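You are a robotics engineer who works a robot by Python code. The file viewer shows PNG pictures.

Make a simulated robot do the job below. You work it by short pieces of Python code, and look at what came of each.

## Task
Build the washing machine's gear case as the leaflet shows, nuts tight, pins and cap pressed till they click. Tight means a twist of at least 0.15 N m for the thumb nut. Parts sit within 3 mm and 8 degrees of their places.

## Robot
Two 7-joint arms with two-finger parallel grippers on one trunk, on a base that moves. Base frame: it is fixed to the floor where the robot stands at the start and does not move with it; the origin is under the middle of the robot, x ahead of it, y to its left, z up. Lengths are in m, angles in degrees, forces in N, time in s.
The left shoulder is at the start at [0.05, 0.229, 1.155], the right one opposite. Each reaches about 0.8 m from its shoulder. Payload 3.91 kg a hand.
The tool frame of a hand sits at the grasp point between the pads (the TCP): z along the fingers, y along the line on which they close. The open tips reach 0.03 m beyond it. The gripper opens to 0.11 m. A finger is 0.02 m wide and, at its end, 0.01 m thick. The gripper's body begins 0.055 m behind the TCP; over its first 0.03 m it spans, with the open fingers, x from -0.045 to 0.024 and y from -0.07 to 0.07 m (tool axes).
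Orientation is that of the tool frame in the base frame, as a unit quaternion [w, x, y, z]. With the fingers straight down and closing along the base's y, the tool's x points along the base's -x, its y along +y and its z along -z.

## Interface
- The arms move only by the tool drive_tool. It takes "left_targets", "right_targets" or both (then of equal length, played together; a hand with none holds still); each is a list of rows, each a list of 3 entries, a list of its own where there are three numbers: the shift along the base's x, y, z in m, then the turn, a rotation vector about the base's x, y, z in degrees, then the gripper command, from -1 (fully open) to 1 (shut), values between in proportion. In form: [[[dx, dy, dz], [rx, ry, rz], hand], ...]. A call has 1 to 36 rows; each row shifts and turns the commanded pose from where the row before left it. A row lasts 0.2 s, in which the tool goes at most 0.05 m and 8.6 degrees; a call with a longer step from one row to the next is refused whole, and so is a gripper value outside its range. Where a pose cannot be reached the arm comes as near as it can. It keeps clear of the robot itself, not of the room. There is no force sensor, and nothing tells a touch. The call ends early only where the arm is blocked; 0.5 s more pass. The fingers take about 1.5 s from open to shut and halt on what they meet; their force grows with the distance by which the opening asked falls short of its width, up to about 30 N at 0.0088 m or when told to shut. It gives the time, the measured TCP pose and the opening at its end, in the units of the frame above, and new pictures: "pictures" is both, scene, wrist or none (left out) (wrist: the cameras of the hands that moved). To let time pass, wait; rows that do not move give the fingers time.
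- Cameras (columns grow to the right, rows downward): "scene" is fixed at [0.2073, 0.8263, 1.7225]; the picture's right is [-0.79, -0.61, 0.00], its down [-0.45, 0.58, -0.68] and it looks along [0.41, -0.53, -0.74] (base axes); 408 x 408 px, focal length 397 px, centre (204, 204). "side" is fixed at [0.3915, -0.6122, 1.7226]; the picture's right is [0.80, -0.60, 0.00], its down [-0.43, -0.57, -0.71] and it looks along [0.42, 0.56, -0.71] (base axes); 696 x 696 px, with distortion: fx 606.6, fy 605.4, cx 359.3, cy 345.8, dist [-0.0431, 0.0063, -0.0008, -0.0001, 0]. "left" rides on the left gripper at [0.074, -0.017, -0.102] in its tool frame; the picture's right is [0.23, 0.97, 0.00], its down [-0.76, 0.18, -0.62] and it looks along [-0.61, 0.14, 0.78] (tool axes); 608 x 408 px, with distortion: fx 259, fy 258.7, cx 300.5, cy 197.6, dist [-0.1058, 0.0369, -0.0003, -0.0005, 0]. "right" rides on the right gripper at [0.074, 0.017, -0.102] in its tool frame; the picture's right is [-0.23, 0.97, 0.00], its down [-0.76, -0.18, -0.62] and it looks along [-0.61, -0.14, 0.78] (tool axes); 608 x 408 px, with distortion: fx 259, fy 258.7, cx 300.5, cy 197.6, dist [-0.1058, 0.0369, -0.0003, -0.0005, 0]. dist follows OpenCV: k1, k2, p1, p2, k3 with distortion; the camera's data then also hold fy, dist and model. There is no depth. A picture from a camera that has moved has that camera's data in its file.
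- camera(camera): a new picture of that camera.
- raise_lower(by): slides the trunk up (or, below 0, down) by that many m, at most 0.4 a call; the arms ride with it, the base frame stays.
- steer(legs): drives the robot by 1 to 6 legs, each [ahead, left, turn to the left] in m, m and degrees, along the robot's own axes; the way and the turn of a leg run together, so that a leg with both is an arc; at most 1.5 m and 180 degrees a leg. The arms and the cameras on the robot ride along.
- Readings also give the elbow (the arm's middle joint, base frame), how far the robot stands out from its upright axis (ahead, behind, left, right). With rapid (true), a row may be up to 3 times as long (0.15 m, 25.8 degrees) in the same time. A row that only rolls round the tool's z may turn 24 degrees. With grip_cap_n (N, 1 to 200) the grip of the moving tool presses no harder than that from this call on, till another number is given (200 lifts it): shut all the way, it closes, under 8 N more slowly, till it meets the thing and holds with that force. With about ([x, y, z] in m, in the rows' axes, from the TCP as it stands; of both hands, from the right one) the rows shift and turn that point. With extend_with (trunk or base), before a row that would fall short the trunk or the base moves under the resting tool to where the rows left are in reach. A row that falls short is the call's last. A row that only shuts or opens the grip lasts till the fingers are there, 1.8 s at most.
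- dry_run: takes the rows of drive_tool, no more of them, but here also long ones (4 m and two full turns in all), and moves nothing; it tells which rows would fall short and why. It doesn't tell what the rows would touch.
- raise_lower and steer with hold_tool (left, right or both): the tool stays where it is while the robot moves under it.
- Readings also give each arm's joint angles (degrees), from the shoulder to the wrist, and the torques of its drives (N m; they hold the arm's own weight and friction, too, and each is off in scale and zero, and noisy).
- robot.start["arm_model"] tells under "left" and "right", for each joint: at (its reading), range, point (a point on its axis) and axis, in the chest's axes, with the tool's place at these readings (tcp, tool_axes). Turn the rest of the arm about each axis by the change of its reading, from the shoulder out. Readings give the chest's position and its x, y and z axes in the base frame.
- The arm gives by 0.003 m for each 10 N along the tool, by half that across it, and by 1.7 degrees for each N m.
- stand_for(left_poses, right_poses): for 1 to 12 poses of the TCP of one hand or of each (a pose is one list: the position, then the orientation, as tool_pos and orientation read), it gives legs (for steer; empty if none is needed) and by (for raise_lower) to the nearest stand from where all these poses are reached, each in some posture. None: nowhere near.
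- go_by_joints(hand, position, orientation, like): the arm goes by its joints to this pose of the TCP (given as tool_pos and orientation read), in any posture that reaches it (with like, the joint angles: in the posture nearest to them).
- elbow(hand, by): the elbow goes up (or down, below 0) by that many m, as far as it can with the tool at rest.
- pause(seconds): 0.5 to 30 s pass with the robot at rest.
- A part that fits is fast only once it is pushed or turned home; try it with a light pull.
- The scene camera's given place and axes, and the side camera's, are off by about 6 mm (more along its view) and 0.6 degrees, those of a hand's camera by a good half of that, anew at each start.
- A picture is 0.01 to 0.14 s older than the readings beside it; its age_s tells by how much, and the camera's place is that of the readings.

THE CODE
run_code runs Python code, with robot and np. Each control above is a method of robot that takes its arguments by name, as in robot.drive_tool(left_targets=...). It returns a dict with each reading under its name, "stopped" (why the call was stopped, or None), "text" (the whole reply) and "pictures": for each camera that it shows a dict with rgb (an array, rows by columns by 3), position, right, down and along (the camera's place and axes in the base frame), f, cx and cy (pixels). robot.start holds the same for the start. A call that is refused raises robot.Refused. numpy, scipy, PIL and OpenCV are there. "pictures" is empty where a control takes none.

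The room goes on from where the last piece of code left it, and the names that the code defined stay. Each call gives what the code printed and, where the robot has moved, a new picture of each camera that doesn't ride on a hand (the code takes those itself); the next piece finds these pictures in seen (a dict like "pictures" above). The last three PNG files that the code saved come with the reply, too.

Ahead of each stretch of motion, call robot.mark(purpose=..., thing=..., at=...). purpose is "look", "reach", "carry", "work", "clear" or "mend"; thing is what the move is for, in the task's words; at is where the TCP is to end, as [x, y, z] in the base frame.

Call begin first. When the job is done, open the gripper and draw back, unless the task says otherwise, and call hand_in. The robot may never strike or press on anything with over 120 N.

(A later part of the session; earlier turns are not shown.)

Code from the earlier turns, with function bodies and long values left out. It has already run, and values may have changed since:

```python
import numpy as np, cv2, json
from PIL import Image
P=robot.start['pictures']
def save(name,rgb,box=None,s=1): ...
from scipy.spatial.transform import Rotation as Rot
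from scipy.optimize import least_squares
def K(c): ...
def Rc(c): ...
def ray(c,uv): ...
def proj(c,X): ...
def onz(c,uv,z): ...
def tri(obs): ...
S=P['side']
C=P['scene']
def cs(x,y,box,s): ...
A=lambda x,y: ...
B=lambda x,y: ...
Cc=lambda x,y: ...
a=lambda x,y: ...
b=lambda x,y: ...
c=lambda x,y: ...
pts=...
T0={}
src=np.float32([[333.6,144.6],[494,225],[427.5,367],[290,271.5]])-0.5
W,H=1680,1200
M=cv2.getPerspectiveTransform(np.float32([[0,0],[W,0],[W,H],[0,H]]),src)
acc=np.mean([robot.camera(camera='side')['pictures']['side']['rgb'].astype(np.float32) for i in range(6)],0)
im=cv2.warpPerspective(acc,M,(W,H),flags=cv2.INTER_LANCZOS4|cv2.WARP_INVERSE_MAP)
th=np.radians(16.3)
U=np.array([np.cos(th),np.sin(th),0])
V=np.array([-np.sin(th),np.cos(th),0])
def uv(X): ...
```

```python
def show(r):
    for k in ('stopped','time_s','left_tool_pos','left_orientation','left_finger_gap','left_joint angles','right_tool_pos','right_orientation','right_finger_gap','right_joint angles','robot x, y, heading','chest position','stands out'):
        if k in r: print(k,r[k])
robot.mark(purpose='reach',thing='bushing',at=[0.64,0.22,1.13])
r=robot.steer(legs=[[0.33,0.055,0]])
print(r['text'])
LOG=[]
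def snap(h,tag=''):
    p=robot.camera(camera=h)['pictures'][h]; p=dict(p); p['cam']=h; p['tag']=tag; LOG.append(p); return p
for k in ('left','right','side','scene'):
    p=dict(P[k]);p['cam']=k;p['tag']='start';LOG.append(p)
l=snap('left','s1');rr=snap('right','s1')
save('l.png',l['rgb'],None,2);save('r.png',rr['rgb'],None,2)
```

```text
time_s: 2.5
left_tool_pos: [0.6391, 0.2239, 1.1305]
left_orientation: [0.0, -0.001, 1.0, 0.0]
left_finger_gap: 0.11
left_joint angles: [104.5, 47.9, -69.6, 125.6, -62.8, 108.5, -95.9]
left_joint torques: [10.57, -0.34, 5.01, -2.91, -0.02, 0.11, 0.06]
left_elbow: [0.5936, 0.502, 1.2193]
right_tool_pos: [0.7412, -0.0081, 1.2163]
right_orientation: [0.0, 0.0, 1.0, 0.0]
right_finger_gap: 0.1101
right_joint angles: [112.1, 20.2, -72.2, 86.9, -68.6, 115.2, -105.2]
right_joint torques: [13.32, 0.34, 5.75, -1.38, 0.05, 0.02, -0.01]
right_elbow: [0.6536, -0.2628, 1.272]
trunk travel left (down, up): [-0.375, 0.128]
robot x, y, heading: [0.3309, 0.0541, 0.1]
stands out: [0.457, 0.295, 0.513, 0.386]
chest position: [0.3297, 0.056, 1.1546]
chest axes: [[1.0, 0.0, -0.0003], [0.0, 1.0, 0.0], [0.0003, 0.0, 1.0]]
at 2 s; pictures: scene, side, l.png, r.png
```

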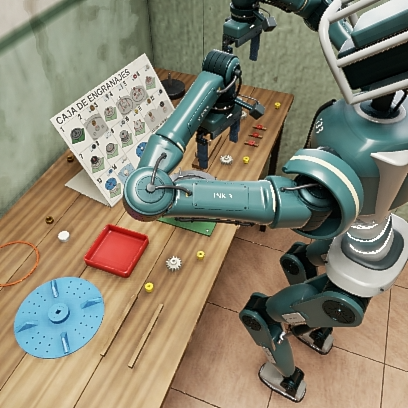

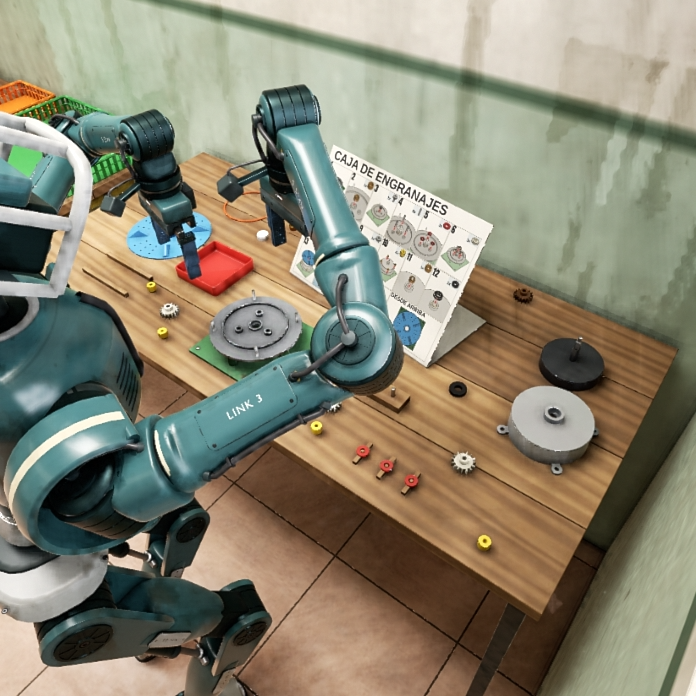

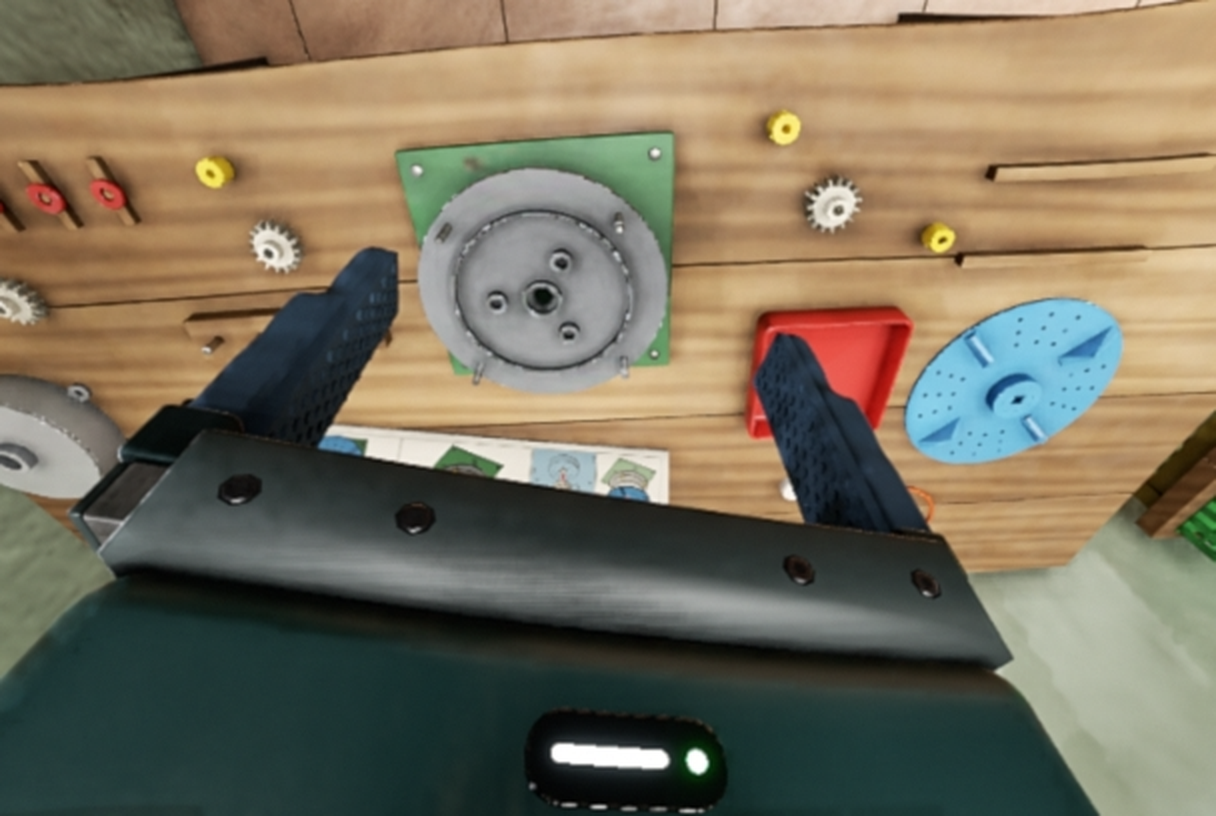

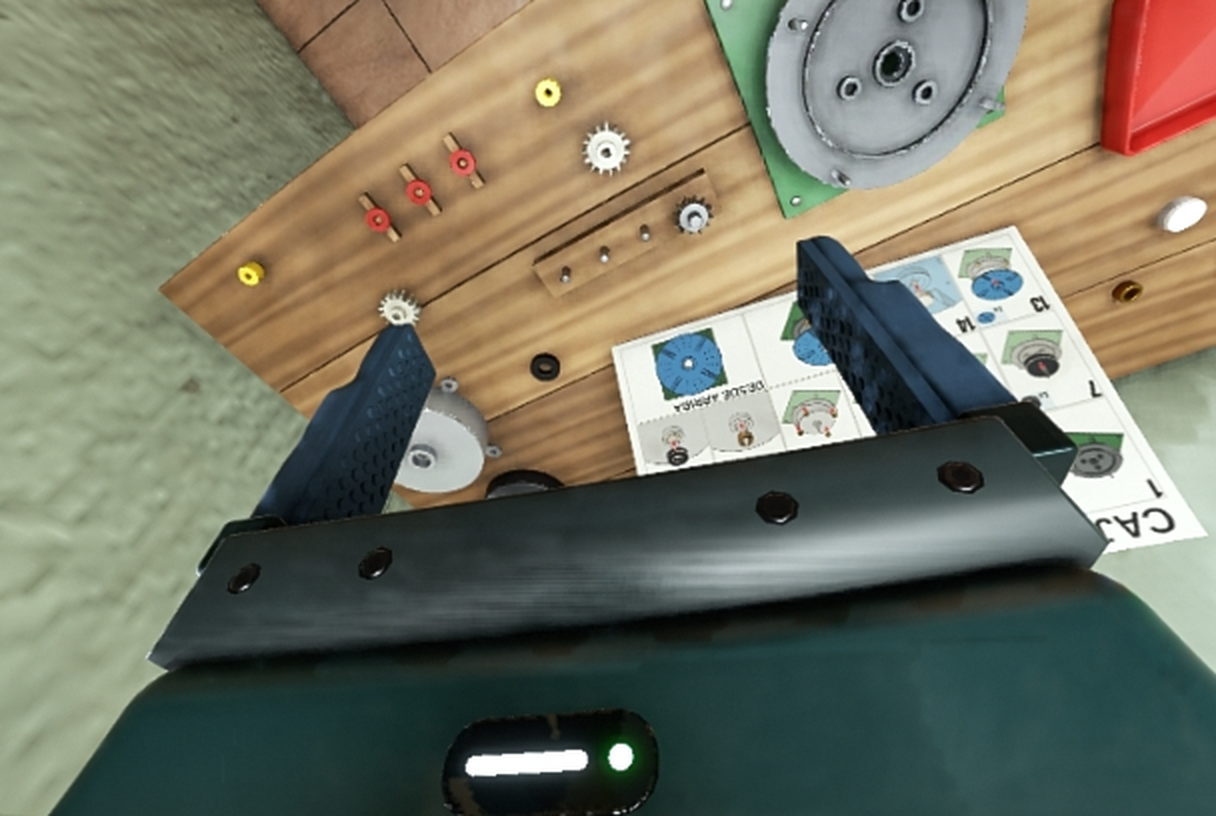

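```python
def overlay(name,c,polys=(),points=(),box=None,s=3,rgb=None):
    im=Image.fromarray(np.asarray(c['rgb'] if rgb is None else rgb).astype(np.uint8))
    if box is None: box=(0,0,im.width,im.height)
    box=tuple(int(x) for x in box)
    im=im.crop(box); im=np.array(im.resize((int(im.width*s),int(im.height*s)),Image.LANCZOS))
    cols=[(255,0,0),(0,255,0),(0,80,255),(255,255,0),(255,0,255),(0,255,255)]
    for i,Pl in enumerate(polys):
        q=(proj(c,Pl)-np.array(box[:2]))*s-0.5
        cv2.polylines(im,[np.round(np.clip(q,-2e4,2e4)*16).astype(np.int32)],False,cols[i%6],1,cv2.LINE_AA,4)
    for i,X in enumerate(points):
        q=(proj(c,X)-np.array(box[:2]))*s-0.5
        cv2.drawMarker(im,tuple(int(x) for x in np.round(q)),cols[i%6],cv2.MARKER_CROSS,10,1)
    if name: Image.fromarray(im).save(name)
    return im
def circ(cn,rad,n=72,R=None):
    t=np.linspace(0,2*np.pi,n+1); p=np.stack([np.cos(t),np.sin(t),0*t],1)*rad
    if R is not None: p=p@np.asarray(R).T
    return p+np.array(cn)
ax=np.array([0.3297,0.056,0])
polys=[circ(ax+[0,0,z],0.12) for z in (0.7,0.8,0.9,1.0)]+[np.array([ax+[0,0,z] for z in (0.4,1.2)])]
overlay('a.png',seen['scene'],polys,box=(220,80,408,408),s=4)
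overlay('b.png',seen['side'],polys,box=(0,280,300,696),s=3)
```

```text
at 2 s; pictures: a.png, b.png
```

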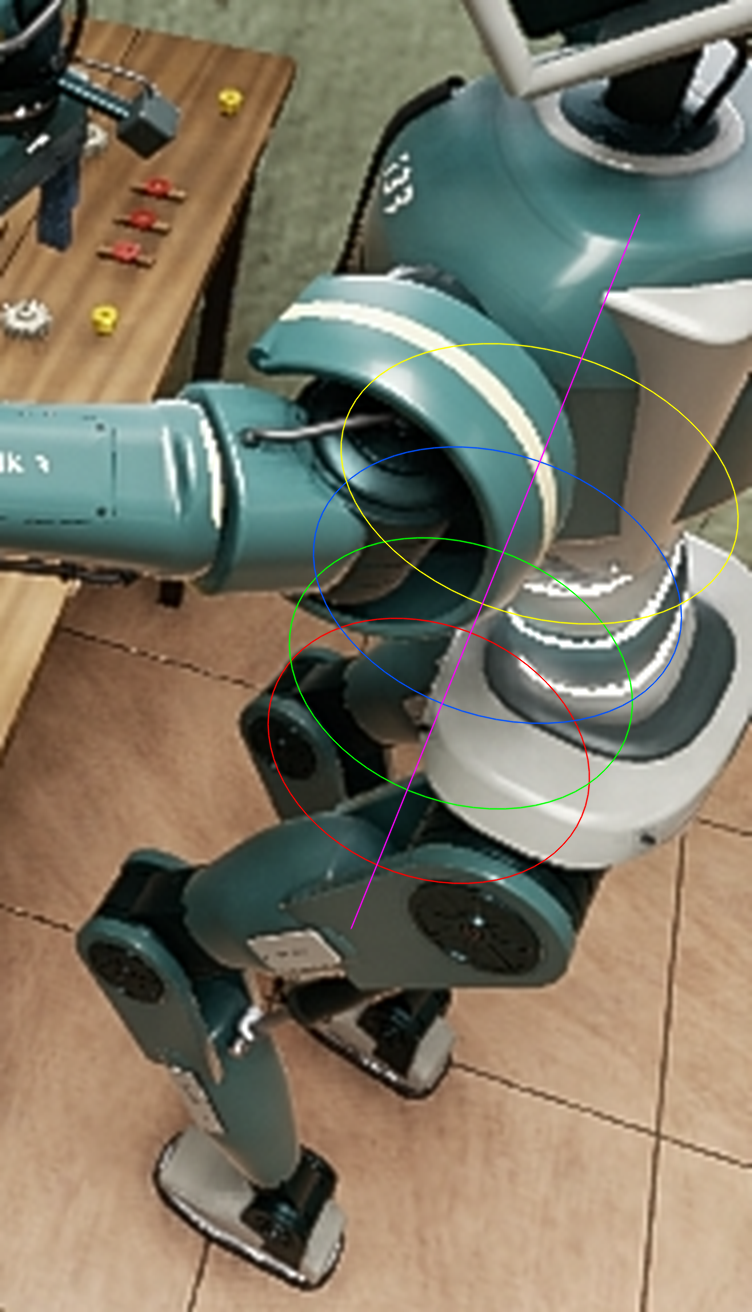

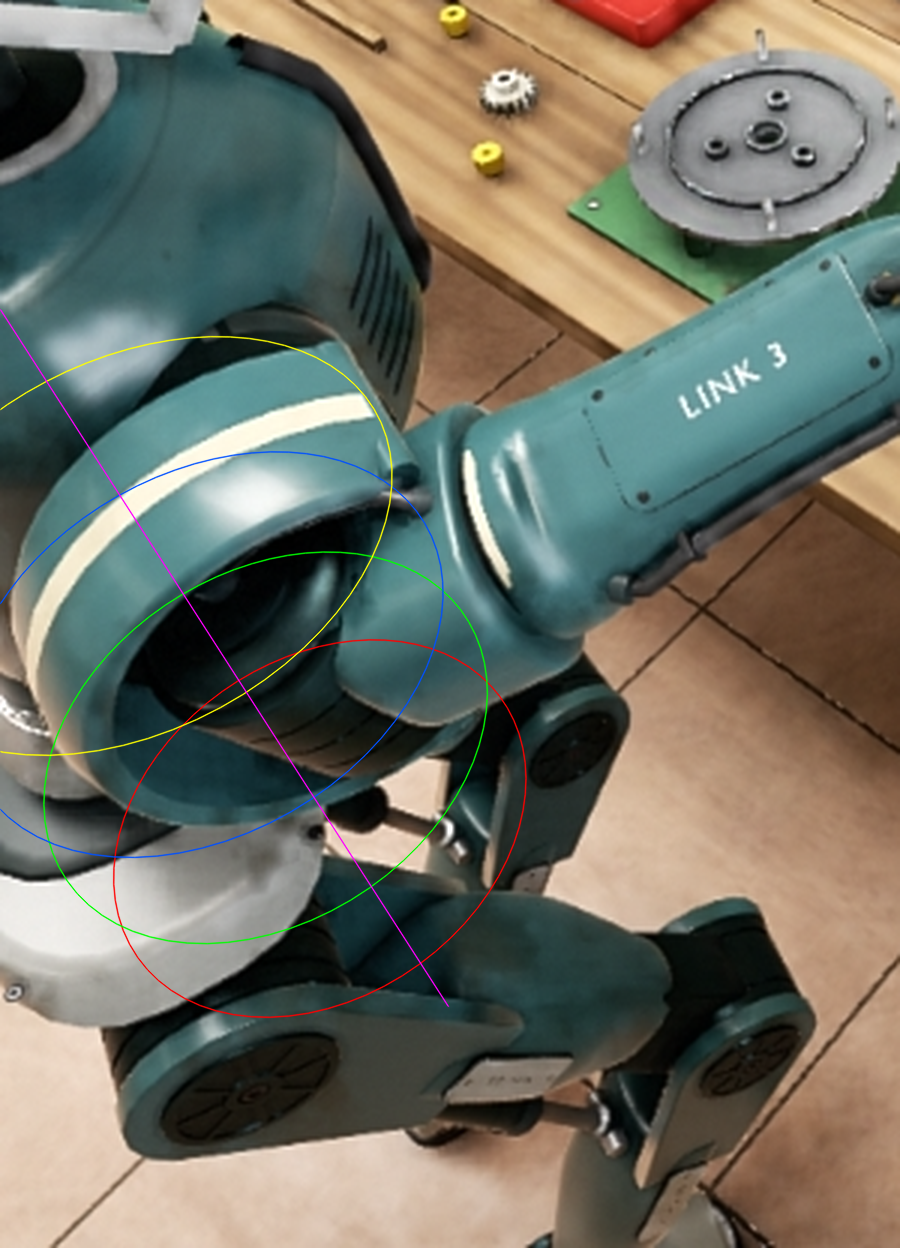

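```python
def grid(name,c,box,s=6,step=10,rgb=None):
    im=Image.fromarray(np.asarray(c['rgb'] if rgb is None else rgb).astype(np.uint8)).crop(box)
    im=np.array(im.resize((int(im.width*s),int(im.height*s)),Image.BICUBIC))
    for x in range((box[0]//step+1)*step,box[2],step):
        X=int((x-box[0])*s); cv2.line(im,(X,0),(X,8),(255,0,0),1); cv2.putText(im,str(x),(X-12,20),0,0.4,(255,0,0),1)
    for y in range((box[1]//step+1)*step,box[3],step):
        Y=int((y-box[1])*s); cv2.line(im,(0,Y),(8,Y),(255,0,0),1); cv2.putText(im,str(y),(10,Y+4),0,0.4,(255,0,0),1)
    if name: Image.fromarray(im).save(name)
    return im
grid('a.png',l,(190,55,350,205),7)
grid('b.png',rr,(250,0,520,170),5)
grid('c.png',rr,(520,80,608,170),8)
```

```text
at 2 s; pictures: a.png, b.png, c.png
```

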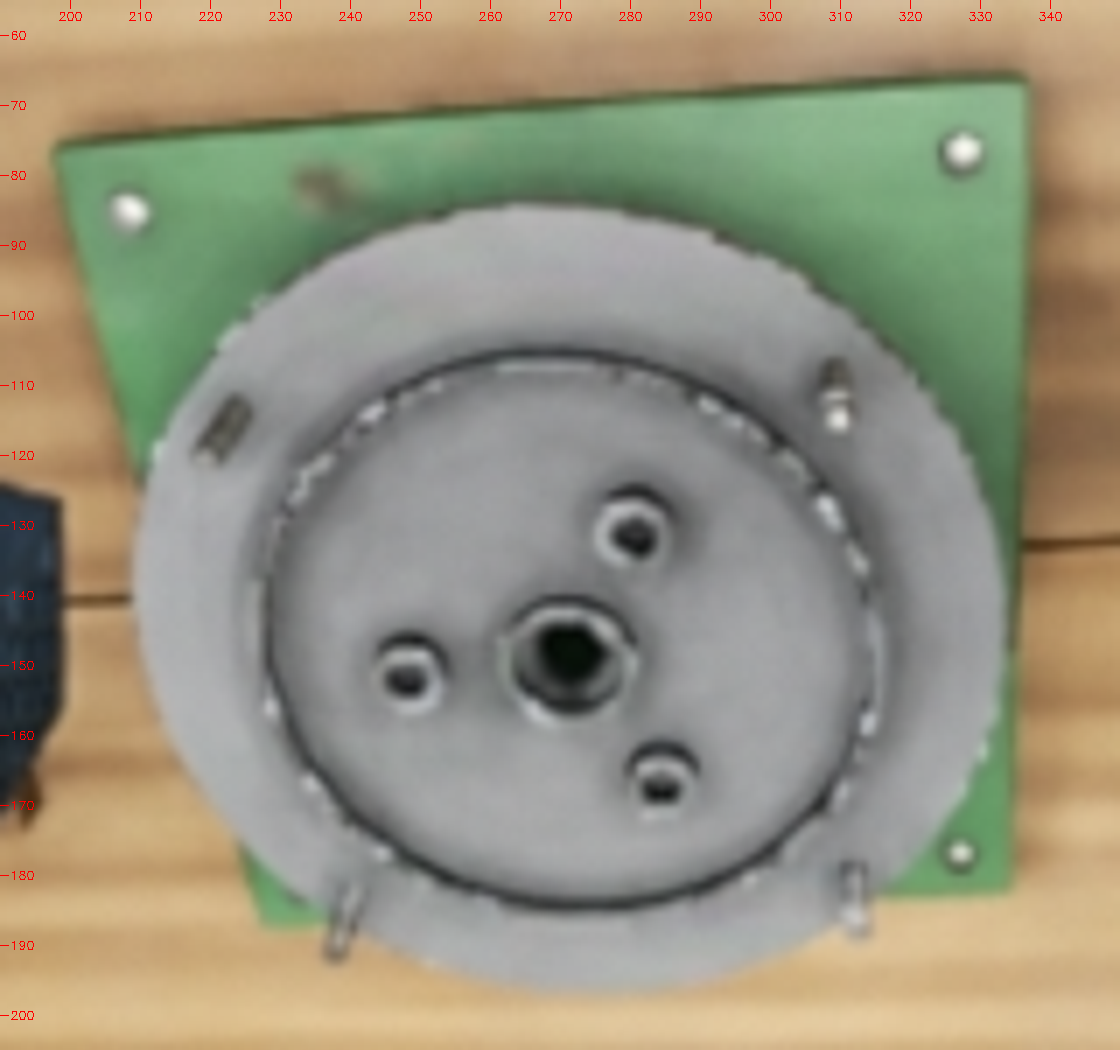

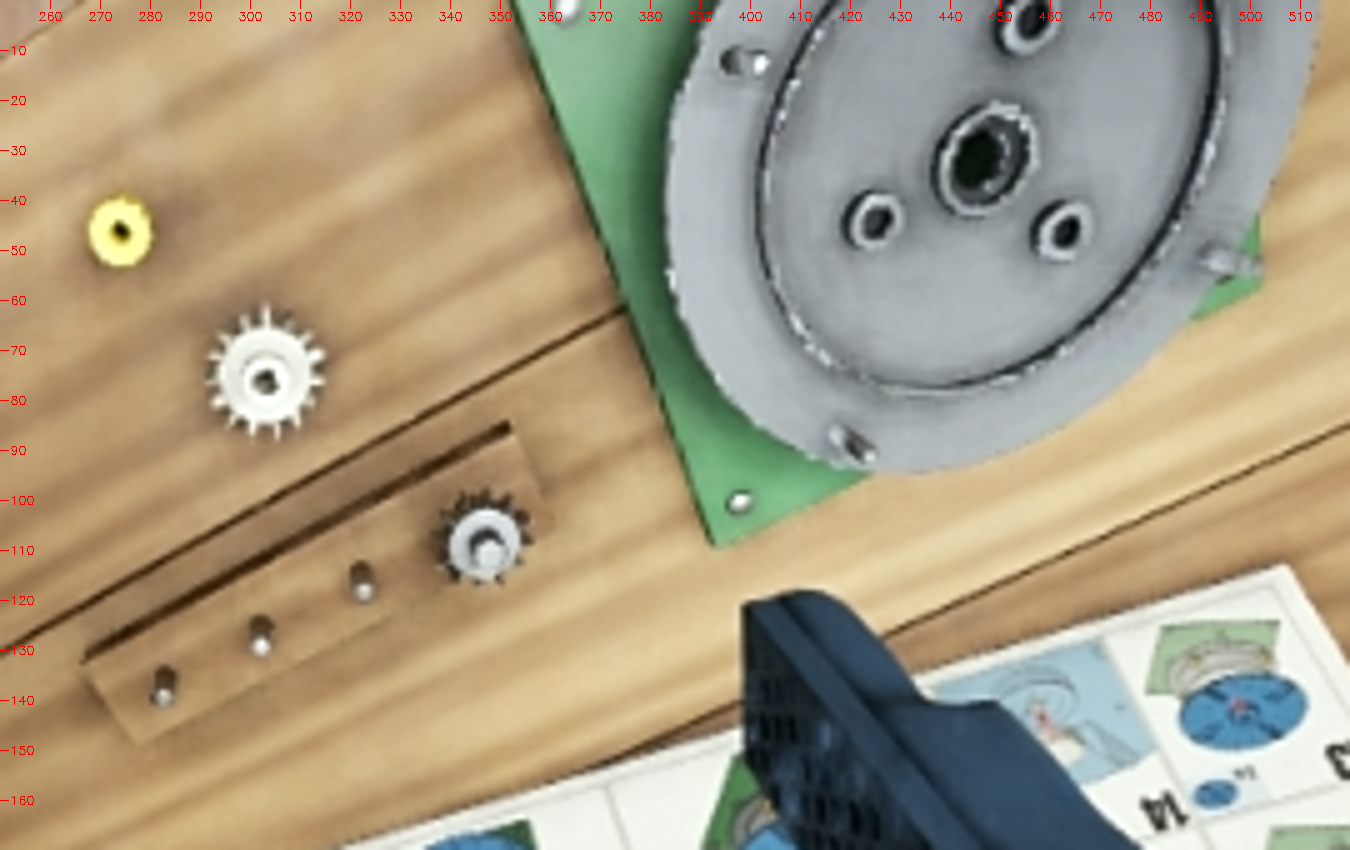

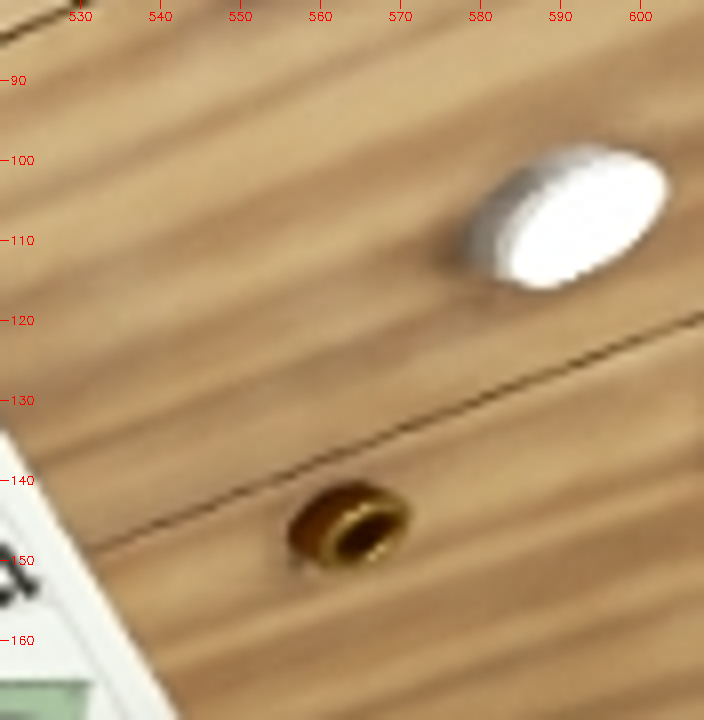

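```python
CAL={k:np.zeros(6) for k in ('left','right','side','scene')}
def cor(c,cal=None,cam=None):
    d=(CAL if cal is None else cal)[cam or c['cam']]
    R0=Rc(c); R=Rot.from_rotvec(d[3:]).as_matrix()@R0
    o=dict(c); o['position']=np.array(c['position'])+R0.T@d[:3]; o['right'],o['down'],o['along']=R; return o
print([(i,p['cam'],p['tag']) for i,p in enumerate(LOG)])
OBS=[]
for k,(u,v) in pts.items():
    OBS+= [(2,k,*u),(3,k,*v)]
def add(i,d,box=(0,0),s=1):
    for k,(x,y) in d.items(): OBS.append((i,k,box[0]+x/s,box[1]+y/s))
add(4,dict(scr_fr=(130,211),scr_fl=(963,150),scr_bl=(960,853),boss1=(634,536),boss2=(661,786),boss3=(408,679),centre=(569,660),stud_fl=(839,415),stud_fr=(207,457),stud_br=(336,953),stud_bl=(858,926)),(190,55),7)
add(4,dict(nutA=(211,172),gearA=(269,253),nutC=(786,128),gearC=(837,208),nutD=(941,239),puls=(1018,398),leafBL=(669,451),pin1=(206,349)),s=2)
OBS=[o for o in OBS if not(o[0]==4 and o[1]=='pin1')]
add(5,dict(nutA=(121,231),gearA=(267,380),pin1=(365,590),pin2=(262,644),pin3=(164,694),sun=(488,551),scr_br=(740,502),boss3=(876,220),boss2=(1066,230),centre=(987,159),stud_fr=(759,63),stud_br=(865,453),stud_bl=(1250,266)),(250,0),5)
add(5,dict(cap=(586,220),bush1=(365,533)),(520,80),8)
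add(5,dict(nutB=(249,273),wash3=(378,219),seal=(544,367),cover=(420,459),leafBL=(1014,227),leafBR=(611,346),leafTL=(1208,536),tabFR=(159,291)),s=2)
add(2,dict(scr_br=(687,277)),(180,280),5); add(3,dict(scr_bl=(87,1044)),(140,65),7)
add(1,dict(nutB=(435,482),nutA=(676,393),gearA=(710,421),scr_fr=(803,346),scr_fl=(960,278),nutC=(1055,229),gearC=(1105,258),cap=(1107,441),wash3=(540,454)),s=2)
add(0,dict(nutB=(46,479),scr_fl=(616,477),nutC=(699,468),gearC=(737,500)),s=2)
PT=dict(T0); PT['scr_bl']=np.array([0.80,0.32,0.85]);PT['scr_br']=np.array([0.85,0.15,0.85])
def BA(verbose=True):
    names=sorted({o[1] for o in OBS}); cams=list(CAL)
    x0=np.concatenate([CAL[c] for c in cams]+[PT[n] for n in names])
    idx={n:i for i,n in enumerate(names)}
    by={}
    for o in OBS: by.setdefault(o[0],[]).append(o)
    def f(x):
        cal={c:x[6*i:6*i+6] for i,c in enumerate(cams)}; X=x[24:].reshape(-1,3); out=[]
        for i,os in by.items():
            cc=cor(LOG[i],cal); out.append(((proj(cc,X[[idx[o[1]] for o in os]])-np.array([o[2:4] for o in os]))/0.4).ravel())
        for c in cams:
            sg=(0.003,0.005) if c in('left','right') else (0.006,0.01)
            out.append(cal[c][:3]/sg[0]); out.append(cal[c][3:]/sg[1])
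        return np.concatenate(out)
    s=least_squares(f,x0,loss='soft_l1',x_scale=0.001)
    for i,c in enumerate(cams): CAL[c]=s.x[6*i:6*i+6]; print(c,CAL[c][:3]*1000,np.degrees(CAL[c][3:]))
    for n in names: PT[n]=s.x[24+3*idx[n]:27+3*idx[n]]
    for i,os in by.items():
        e=np.array([proj(cor(LOG[i]),PT[o[1]])-o[2:4] for o in os]); print(i,'rms',np.sqrt((e**2).mean()).round(2),[(o[1],q.round(1)) for o,q in zip(os,e) if np.abs(q).max()>1.0])
BA()
for n,X in PT.items(): print(n,X,uv(X))
Sx,Cx=cor(LOG[2]),cor(LOG[3])
print('bush2',uv(onz(Cx,a(211,795),PT['bush1'][2])),'brown',uv(onz(Sx,B(497,82),PT['gearB'][2])))
```

```text
[(0, 'left', 'start'), (1, 'right', 'start'), (2, 'side', 'start'), (3, 'scene', 'start'), (4, 'left', 's1'), (5, 'right', 's1')]
left [ 4.7135 -0.7844 -0.2859] [ 0.5489 -0.004   0.0151]
right [-1.5727  2.3311  0.0971] [ 0.697  -0.5172  0.1979]
side [1.3886 2.5438 0.3768] [0.156  0.0942 0.2709]
scene [-0.1082  0.5914  1.4717] [-0.2742  0.6631 -0.305 ]
2 rms 0.26 [('stud_fr', array([-0.3, -1. ]))]
3 rms 0.25 [('tabFR', array([0.7, 1.1]))]
4 rms 0.22 []
5 rms 0.49 [('tabFR', array([-0.1, -3.1]))]
1 rms 0.47 [('gearA', array([0.6, 1.1])), ('scr_fr', array([-0.1, -1. ]))]
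0 rms 0.46 [('scr_fl', array([-0.1, -1. ]))]
centre [0.7522 0.2108 0.8948] [ 0.7811 -0.0087  0.8948]
boss1 [0.7197 0.2186 0.8975] [0.7522 0.0078 0.8975]
boss2 [0.7755 0.2352 0.8985] [0.8103 0.0081 0.8985]
boss3 [0.7618 0.1781 0.8983] [ 0.7811 -0.0429  0.8983]
scr_fl [0.6451 0.2683 0.8475] [0.6945 0.0765 0.8475]
scr_fr [0.6949 0.1033 0.8464] [ 0.696  -0.0959  0.8464]
stud_bl [0.7915 0.283  0.9146] [0.8391 0.0494 0.9146]
stud_br [0.8244 0.1712 0.9154] [ 0.8394 -0.0671  0.9154]
stud_fr [0.7135 0.138  0.9145] [ 0.7236 -0.0678  0.9145]
stud_fl [0.6804 0.2501 0.913 ] [0.7233 0.049  0.913 ]
sun [0.8406 0.0535 0.8963] [ 0.8219 -0.1846  0.8963]
pin1 [0.8538 0.0106 0.8752] [ 0.8224 -0.2294  0.8752]
pin2 [ 0.8658 -0.0299  0.8751] [ 0.8226 -0.2717  0.8751]
pin3 [ 0.8779 -0.07    0.875 ] [ 0.8229 -0.3136  0.875 ]
gearA [ 0.7791 -0.009   0.8591] [ 0.7453 -0.2273  0.8591]
nutA [ 0.7242 -0.0444  0.857 ] [ 0.6826 -0.2459  0.857 ]
gearB [ 0.8848 -0.2534  0.862 ] [ 0.7781 -0.4915  0.862 ]
nutB [ 0.8059 -0.3811  0.8584] [ 0.6666 -0.5919  0.8584]
wash3 [ 0.7893 -0.2289  0.8519] [ 0.6934 -0.4412  0.8519]
seal [ 0.9912 -0.1263  0.8501] [ 0.9159 -0.3994  0.8501]
cover [ 1.0534 -0.2944  0.8987] [ 0.9285 -0.5782  0.8987]
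ringshaft [ 1.2089 -0.2172  0.9275] [ 1.0993 -0.5478  0.9275]
gearC [0.6465 0.4093 0.8573] [0.7354 0.2114 0.8573]
nutC [0.6055 0.3489 0.8554] [0.6791 0.165  0.8554]
nutD [0.6471 0.5038 0.8557] [0.7625 0.3019 0.8557]
puls [0.77   0.6871 0.8563] [0.9319 0.4433 0.8563]
cap [0.949  0.53   0.8523] [1.0596 0.2424 0.8523]
bush1 [1.0311 0.5166 0.8524] [1.1346 0.2064 0.8524]
leafBL [0.9289 0.3704 0.845 ] [0.9955 0.0948 0.845 ]
leafBR [ 0.9828 -0.0483  0.8465] [ 0.9297 -0.3222  0.8465]
leafTL [1.0749 0.3902 1.1082] [1.1413 0.0728 1.1082]
leafTR [ 1.1301 -0.0287  1.1083] [ 1.0766 -0.3447  1.1083]
tabFR [ 0.7993 -0.5097  0.8343] [ 0.6241 -0.7136  0.8343]
scr_bl [0.8109 0.3176 0.847 ] [0.8675 0.0773 0.847 ]
scr_br [0.859  0.1519 0.8496] [ 0.8671 -0.0953  0.8496]
bush2 [ 1.2354 -0.042   0.8524] brown [ 1.2408 -0.376   0.862 ]
at 2 s; pictures: none, as the robot has not moved
```

```python
RD=np.diag([-1.,1,-1])
def Rz(d): return Rot.from_euler('z',d,degrees=True).as_matrix()
def RT(yaw,tilt=0,roll=0):
    # yaw about base z; tilt>0 swings the finger tips away from the camera side (forward at yaw 0)
    return Rz(yaw)@Rot.from_euler('y',-tilt,degrees=True).as_matrix()@Rot.from_euler('x',roll,degrees=True).as_matrix()@RD
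def q2R(q): return Rot.from_quat([q[1],q[2],q[3],q[0]]).as_matrix()
def R2q(R): q=Rot.from_matrix(R).as_quat(); return [float(q[3]),float(q[0]),float(q[1]),float(q[2])]
def G(gap): return float(np.clip(1-2*gap/0.11,-1,1))
def W(u,v,z=0): return U*u+V*v+np.array([0,0,z])
ST={}
def upd(r):
    ST.update({k:v for k,v in r.items() if k not in('pictures','text')}); return r
def meas(h): return np.array(ST[h+'_tool_pos']),q2R(ST[h+'_orientation'])
CMD={}
def anchor(h,g=None):
    p,R=meas(h); CMD[h]=[p,R,CMD[h][2] if g is None else g]
def yawof(R): return np.degrees(np.arctan2(-R[0,1],R[1,1]))
def plan(h,way,vmax=0.04,wmax=7.5,blend=0.04,last=None,nmin=1):
    """way: list of (pos,R,grip); None keeps the one before. Returns rows on a rounded, eased path."""
    p0,R0,g0=CMD[h]; Pp=[np.array(p0,float)];Rs=[R0];gs=[g0]
    for p,R,g in way:
        Pp.append(Pp[-1] if p is None else np.array(p,float)); Rs.append(Rs[-1] if R is None else R); gs.append(gs[-1] if g is None else g)
    n=len(Pp)-1
    vm=list(vmax) if np.ndim(vmax) else [vmax]*n
    T=[max(np.linalg.norm(Pp[i+1]-Pp[i])/vm[i],np.degrees(Rot.from_matrix(Rs[i+1]@Rs[i].T).magnitude())/wmax,abs(gs[i+1]-gs[i])/0.27,1e-3) for i in range(n)]
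    tt=np.concatenate([[0],np.cumsum(T)])
    def at(t):
        t=min(max(t,0),tt[-1]); i=min(np.searchsorted(tt,t,side='right')-1,n-1); s=(t-tt[i])/T[i]
        return Pp[i]+s*(Pp[i+1]-Pp[i]), Rot.from_rotvec(s*Rot.from_matrix(Rs[i+1]@Rs[i].T).as_rotvec()).as_matrix()@Rs[i], gs[i]+s*(gs[i+1]-gs[i])
    w=min(1.5,tt[-1]*0.5) if blend else 0    # moving average: rounds corners and eases both ends
    N=max(int(np.ceil(tt[-1]+w-1e-6)),nmin); rows=[];pp,RR=Pp[0],Rs[0]
    for k in range(1,N+1):
        t=(tt[-1]+w)*k/N; sm=[at(t-w*j/8) for j in range(9)]
        p=np.mean([s[0] for s in sm],0); R=Rot.from_matrix([s[1] for s in sm]).mean().as_matrix(); g=float(np.clip(np.mean([s[2] for s in sm]),-1,1))
        if k==N: p,R,g=Pp[-1],Rs[-1],gs[-1]
        rows.append([[float(x) for x in p-pp],[float(x) for x in Rot.from_matrix(R@RR.T).as_rotvec(degrees=True)],float(g)]); pp,RR=p,R
    return rows,[Pp[-1],Rs[-1],gs[-1]]
def rep(h):
    p,R=meas(h); e=p-CMD[h][0]; er=Rot.from_matrix(R@CMD[h][1].T).as_rotvec(degrees=True)
    print(f"{h} t={ST['time_s']} pos {p} uv {uv(p)[:2]} err_mm {np.round(e*1000,1)} rot_err {np.round(er,2)} yaw {yawof(R):.1f} gap {ST[h+'_finger_gap']} q {ST[h+'_joint angles']} stop {ST['stopped']}")
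def drive(rowsd,ends,quiet=False,**kw):
    n=max(len(x) for x in rowsd.values())
    for h in rowsd: rowsd[h]=rowsd[h]+[[[0,0,0],[0,0,0],rowsd[h][-1][2]]]*(n-len(rowsd[h]))
    for i in range(0,n,36):
        r=upd(robot.drive_tool(**{h+'_targets':x[i:i+36] for h,x in rowsd.items()},**kw))
        if r['stopped']: break
    for h in rowsd: CMD[h]=list(ends[h])
    if r['stopped']:
        print('STOPPED',r['stopped'])
        for h in rowsd: rep(h); anchor(h)
    elif not quiet:
        for h in rowsd: rep(h)
    return r
def go(h,way,vmax=0.04,wmax=7.5,blend=1,nmin=1,**kw):
    rows,e=plan(h,way,vmax,wmax,blend,nmin=nmin); return drive({h:rows},{h:e},**kw)
def dry(h,way,**kw):
    rows,e=plan(h,way,**kw); r=robot.dry_run(**{h+'_targets':rows[:36]}); print(len(rows),'rows:',r['text']); return r
def base_moved(r):
    upd(r)
    for h in('left','right'):
        p,R=meas(h); CMD[h][0]=p; CMD[h][1]=R
upd(r); anchor('left',-1);anchor('right',-1)
r=robot.steer(legs=[[0.125,0.025,0]]); base_moved(r); print(r['text'])
l=snap('left','s2');rr=snap('right','s2')
save('l.png',l['rgb'],None,2);save('r.png',rr['rgb'],None,2)
B1=PT['bush1'].copy()
dry('left',[(B1+[0,0,0.12],RT(10),G(0.05)),([B1[0],B1[1],0.875],None,None)])
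```

```text
time_s: 4.1
left_tool_pos: [0.7711, 0.2496, 1.1314]
left_orientation: [0.0, -0.001, 1.0, 0.0]
left_finger_gap: 0.11
left_joint angles: [104.5, 47.9, -69.6, 125.6, -62.8, 108.5, -95.9]
left_joint torques: [10.25, -0.61, 5.36, -3.02, -0.09, 0.08, 0.05]
left_elbow: [0.7231, 0.5287, 1.2179]
right_tool_pos: [0.8718, 0.0166, 1.2157]
right_orientation: [0.0, 0.0, 1.0, 0.0]
right_finger_gap: 0.1101
right_joint angles: [112.1, 20.2, -72.2, 86.9, -68.6, 115.2, -105.2]
right_joint torques: [13.28, 0.12, 5.73, -1.49, 0.0, 0.04, -0.01]
right_elbow: [0.7858, -0.2356, 1.2744]
trunk travel left (down, up): [-0.375, 0.128]
robot x, y, heading: [0.4609, 0.0789, 0.2]
stands out: [0.457, 0.295, 0.513, 0.386]
chest position: [0.4614, 0.0811, 1.1559]
chest axes: [[1.0, 0.0, -0.0004], [0.0, 1.0, -0.0001], [0.0004, 0.0001, 1.0]]
15 rows: every row is in reach
at 4 s; pictures: scene, side, l.png, r.png
```

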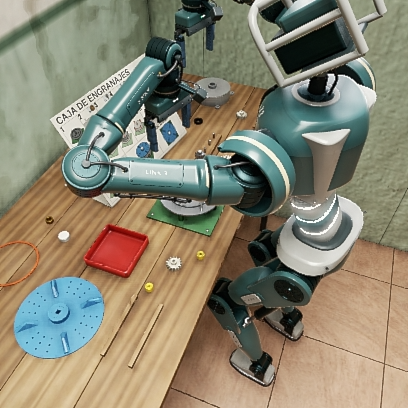

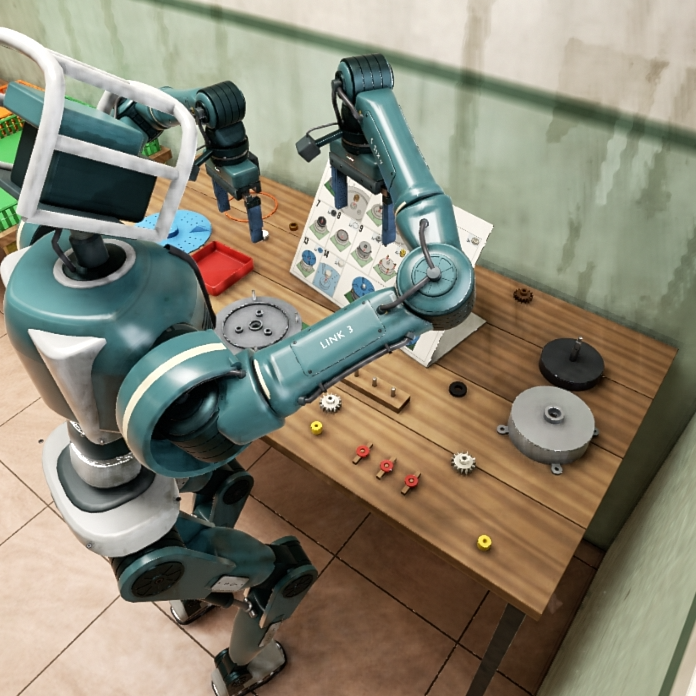

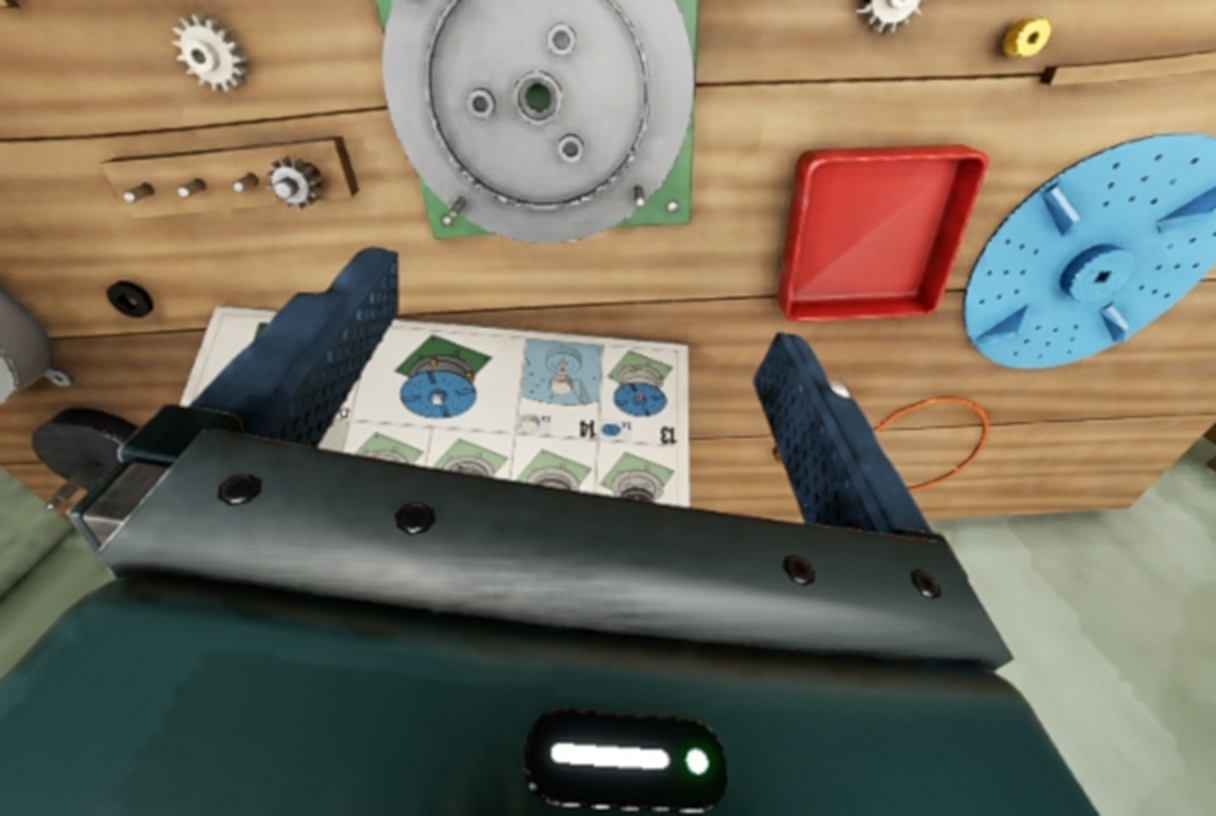

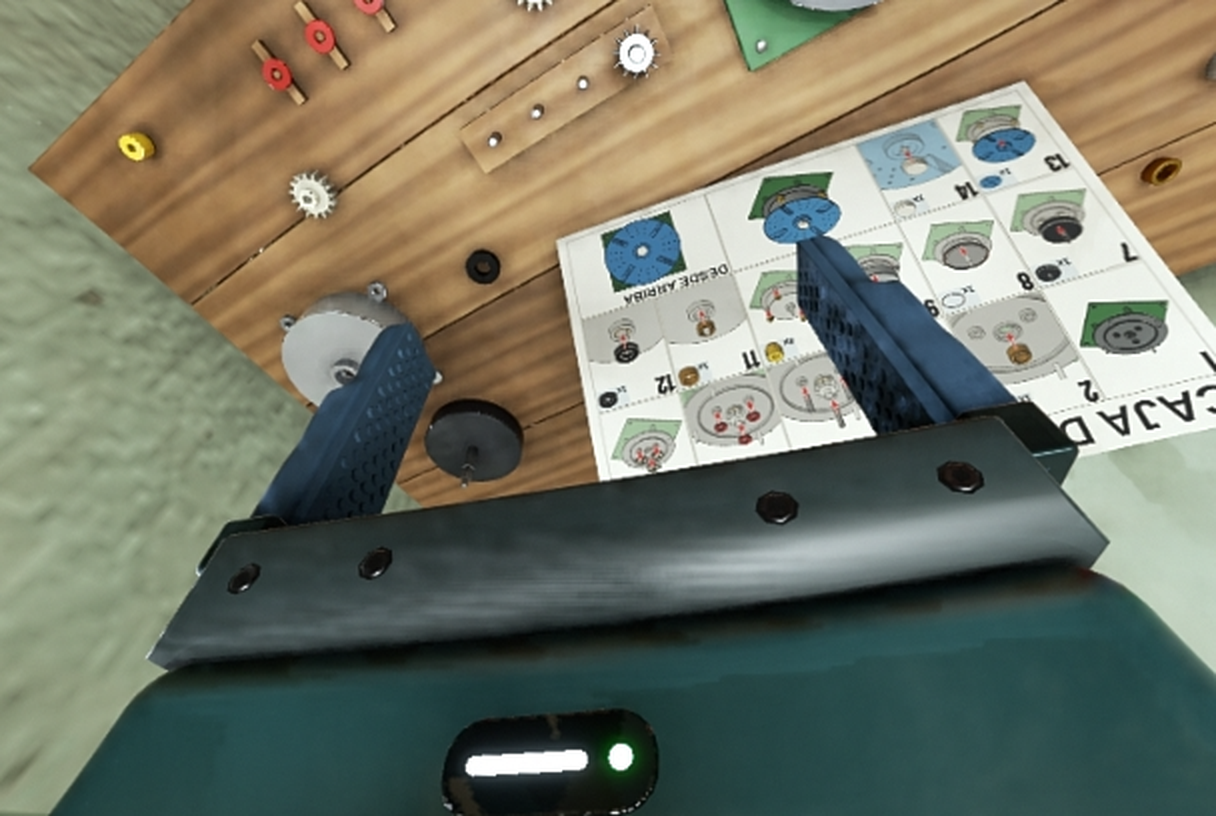

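```python
def rectify(c,O,ex,ey,Wd,Hd):
    xs,ys=np.meshgrid((np.arange(Wd)+.5)/Wd,(np.arange(Hd)+.5)/Hd)
    X=O+xs[...,None]*ex+ys[...,None]*ey
    q=(proj(c,X.reshape(-1,3))-0.5).reshape(Hd,Wd,2).astype(np.float32)
    return cv2.remap(np.asarray(c['rgb']).astype(np.uint8),q[...,0],q[...,1],cv2.INTER_CUBIC)
save('a.png',rectify(cor(rr),PT['leafTL'],PT['leafTR']-PT['leafTL'],PT['leafBL']-PT['leafTL'],1680,1200))
grid('b.png',l,(180,0,360,130),7)
```

```text
at 4 s; pictures: a.png, b.png
```

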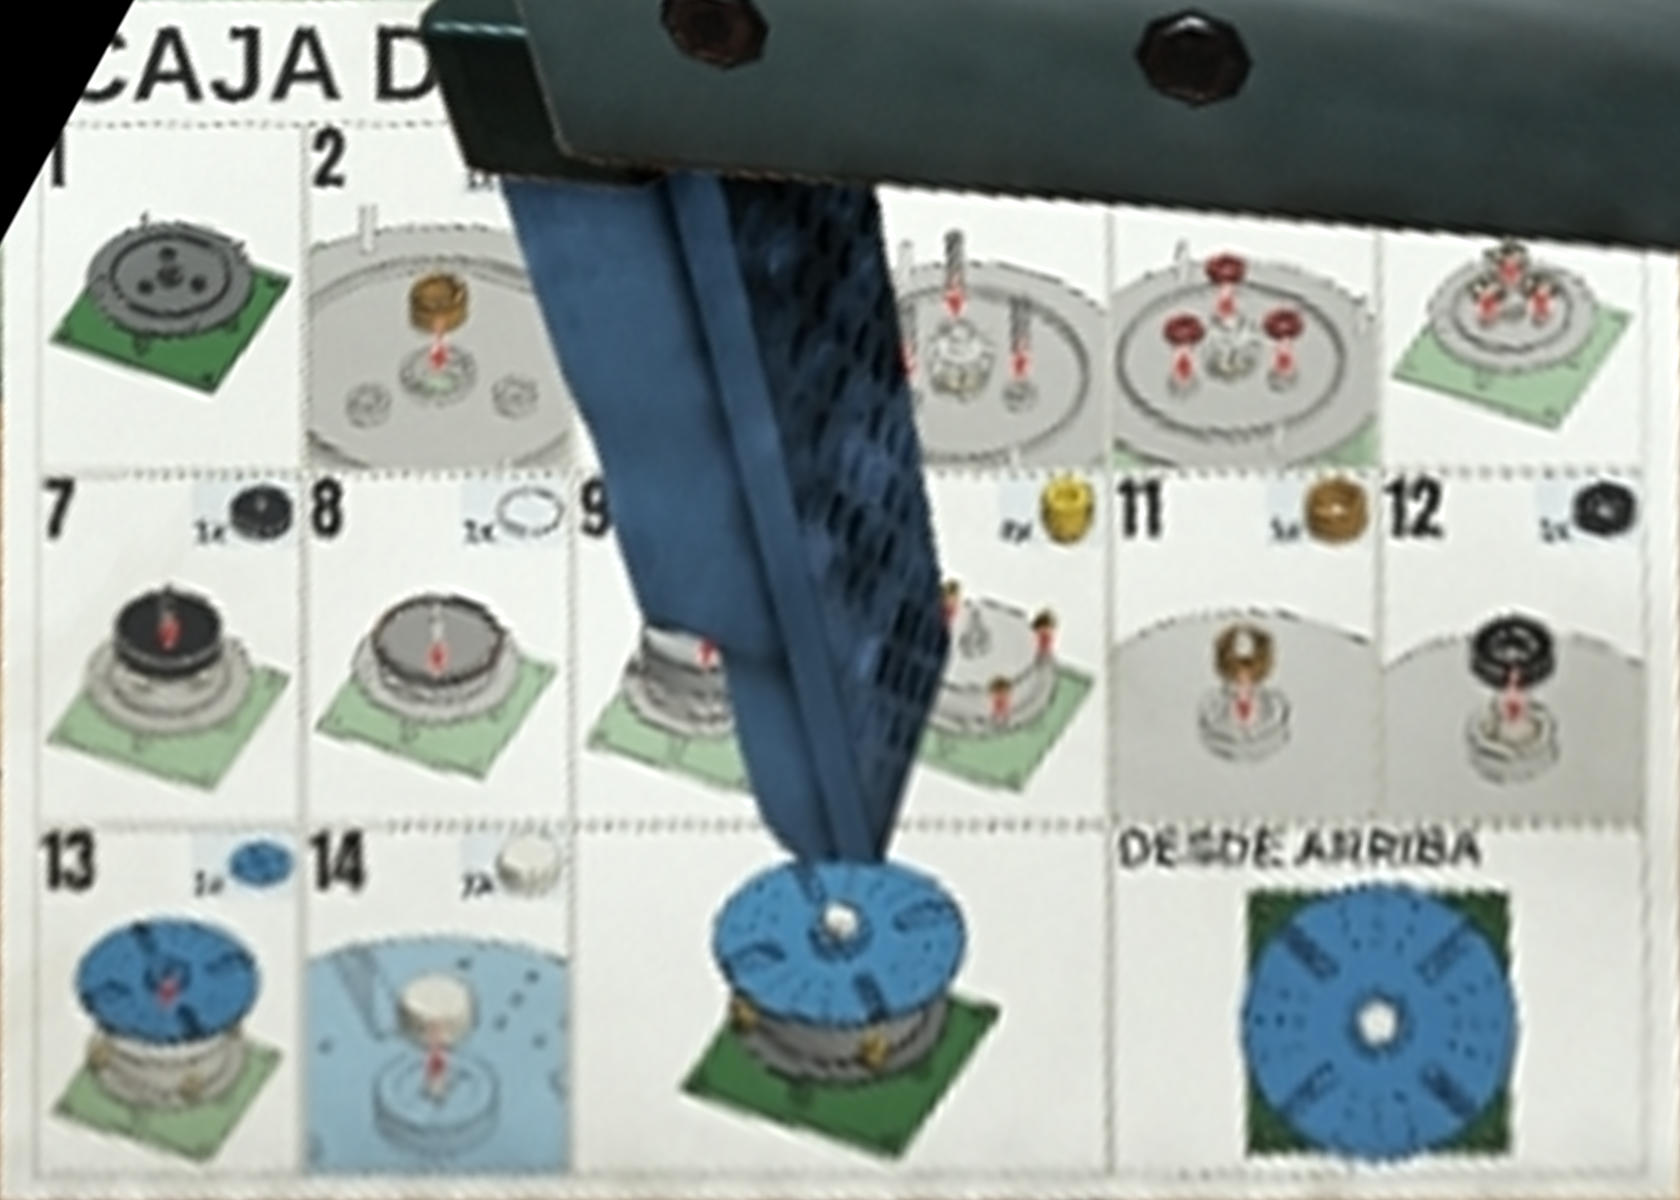

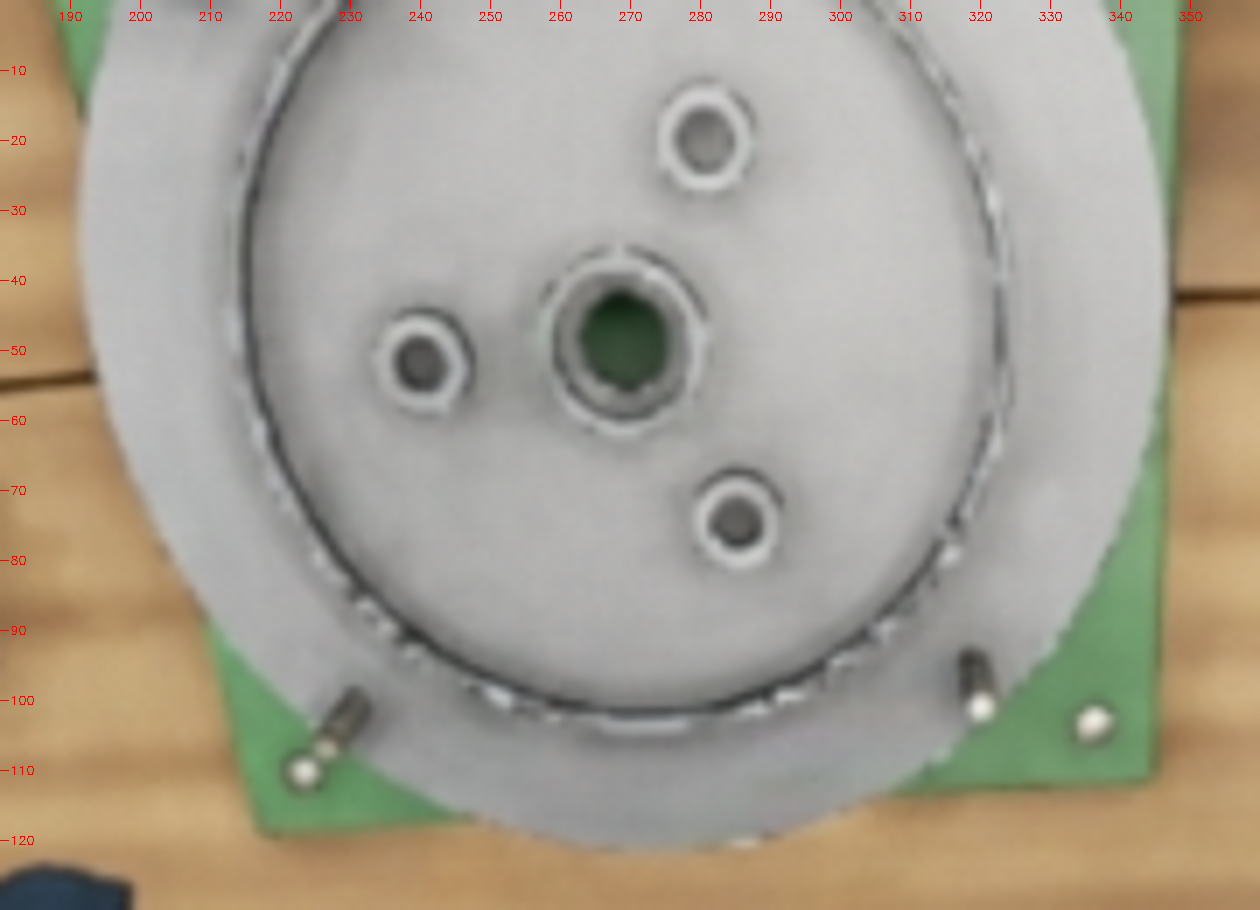

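```python
add(6,dict(boss1=(705,139),boss2=(737,521),boss3=(421,363),centre=(624,342),scr_br=(305,772),scr_bl=(1094,723),stud_bl=(982,706),stud_br=(326,747)),(180,0),7)
add(6,dict(gearA=(199,56),puls=(1102,276),leafBL=(689,345),leafBR=(215,307),seal=(127,299),sun=(282,187),pin1=(239,186),pin2=(185,191),pin3=(130,197),nutD=(1030,38)),s=2)
add(7,dict(nutB=(133,147),wash3=(276,74),gearB=(313,199),seal=(483,267),sun=(637,53),pin1=(584,84),pin2=(537,113),pin3=(493,141),scr_br=(761,46),bush1=(1165,172),leafBL=(1024,82),leafBR=(555,239),ringshaft=(465,484)),s=2)
OBS=[o for o in OBS if o[1]!='tabFR']
BA()
B1=PT['bush1'].copy(); print(B1)
robot.mark(purpose='reach',thing='bushing',at=[float(B1[0]),float(B1[1]),0.875])
go('left',[(W(1.02,0.21,1.03),RT(12),G(0.06)),([B1[0],B1[1],0.935],RT(16),G(0.04))])
l=snap('left','bush1_pre'); save('l.png',l['rgb'],None,2)
```

```text
left [ 4.5175 -0.3735  0.2501] [0.3548 0.041  0.0865]
right [-1.5416  1.0638 -0.0216] [ 0.6518 -0.3893  0.1209]
side [-0.1041  2.1389 -0.6407] [0.2677 0.0355 0.1299]
scene [-0.5338 -2.0771  1.2546] [-0.1211  0.5849 -0.2197]
2 rms 0.33 [('stud_fr', array([-0.4, -1.4]))]
3 rms 0.26 [('gearB', array([-0.5,  1.2]))]
4 rms 0.27 []
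5 rms 0.26 []
1 rms 0.5 [('gearA', array([0.9, 1.3]))]
0 rms 0.47 []
6 rms 0.36 [('seal', array([0. , 1.1])), ('sun', array([0. , 1.3]))]
7 rms 0.25 []
[1.0318 0.5159 0.8499]
left t=7.5 pos [1.0326 0.5158 0.934 ] uv [1.1359 0.2053] err_mm [ 0.8 -0.1 -1. ] rot_err [-0.03  0.23 -0.26] yaw 15.7 gap 0.0397 q [84.9, 47.9, -86.9, 53.8, -92.2, 87.6, -158.5] stop None
at 7 s; pictures: scene, side, l.png
```

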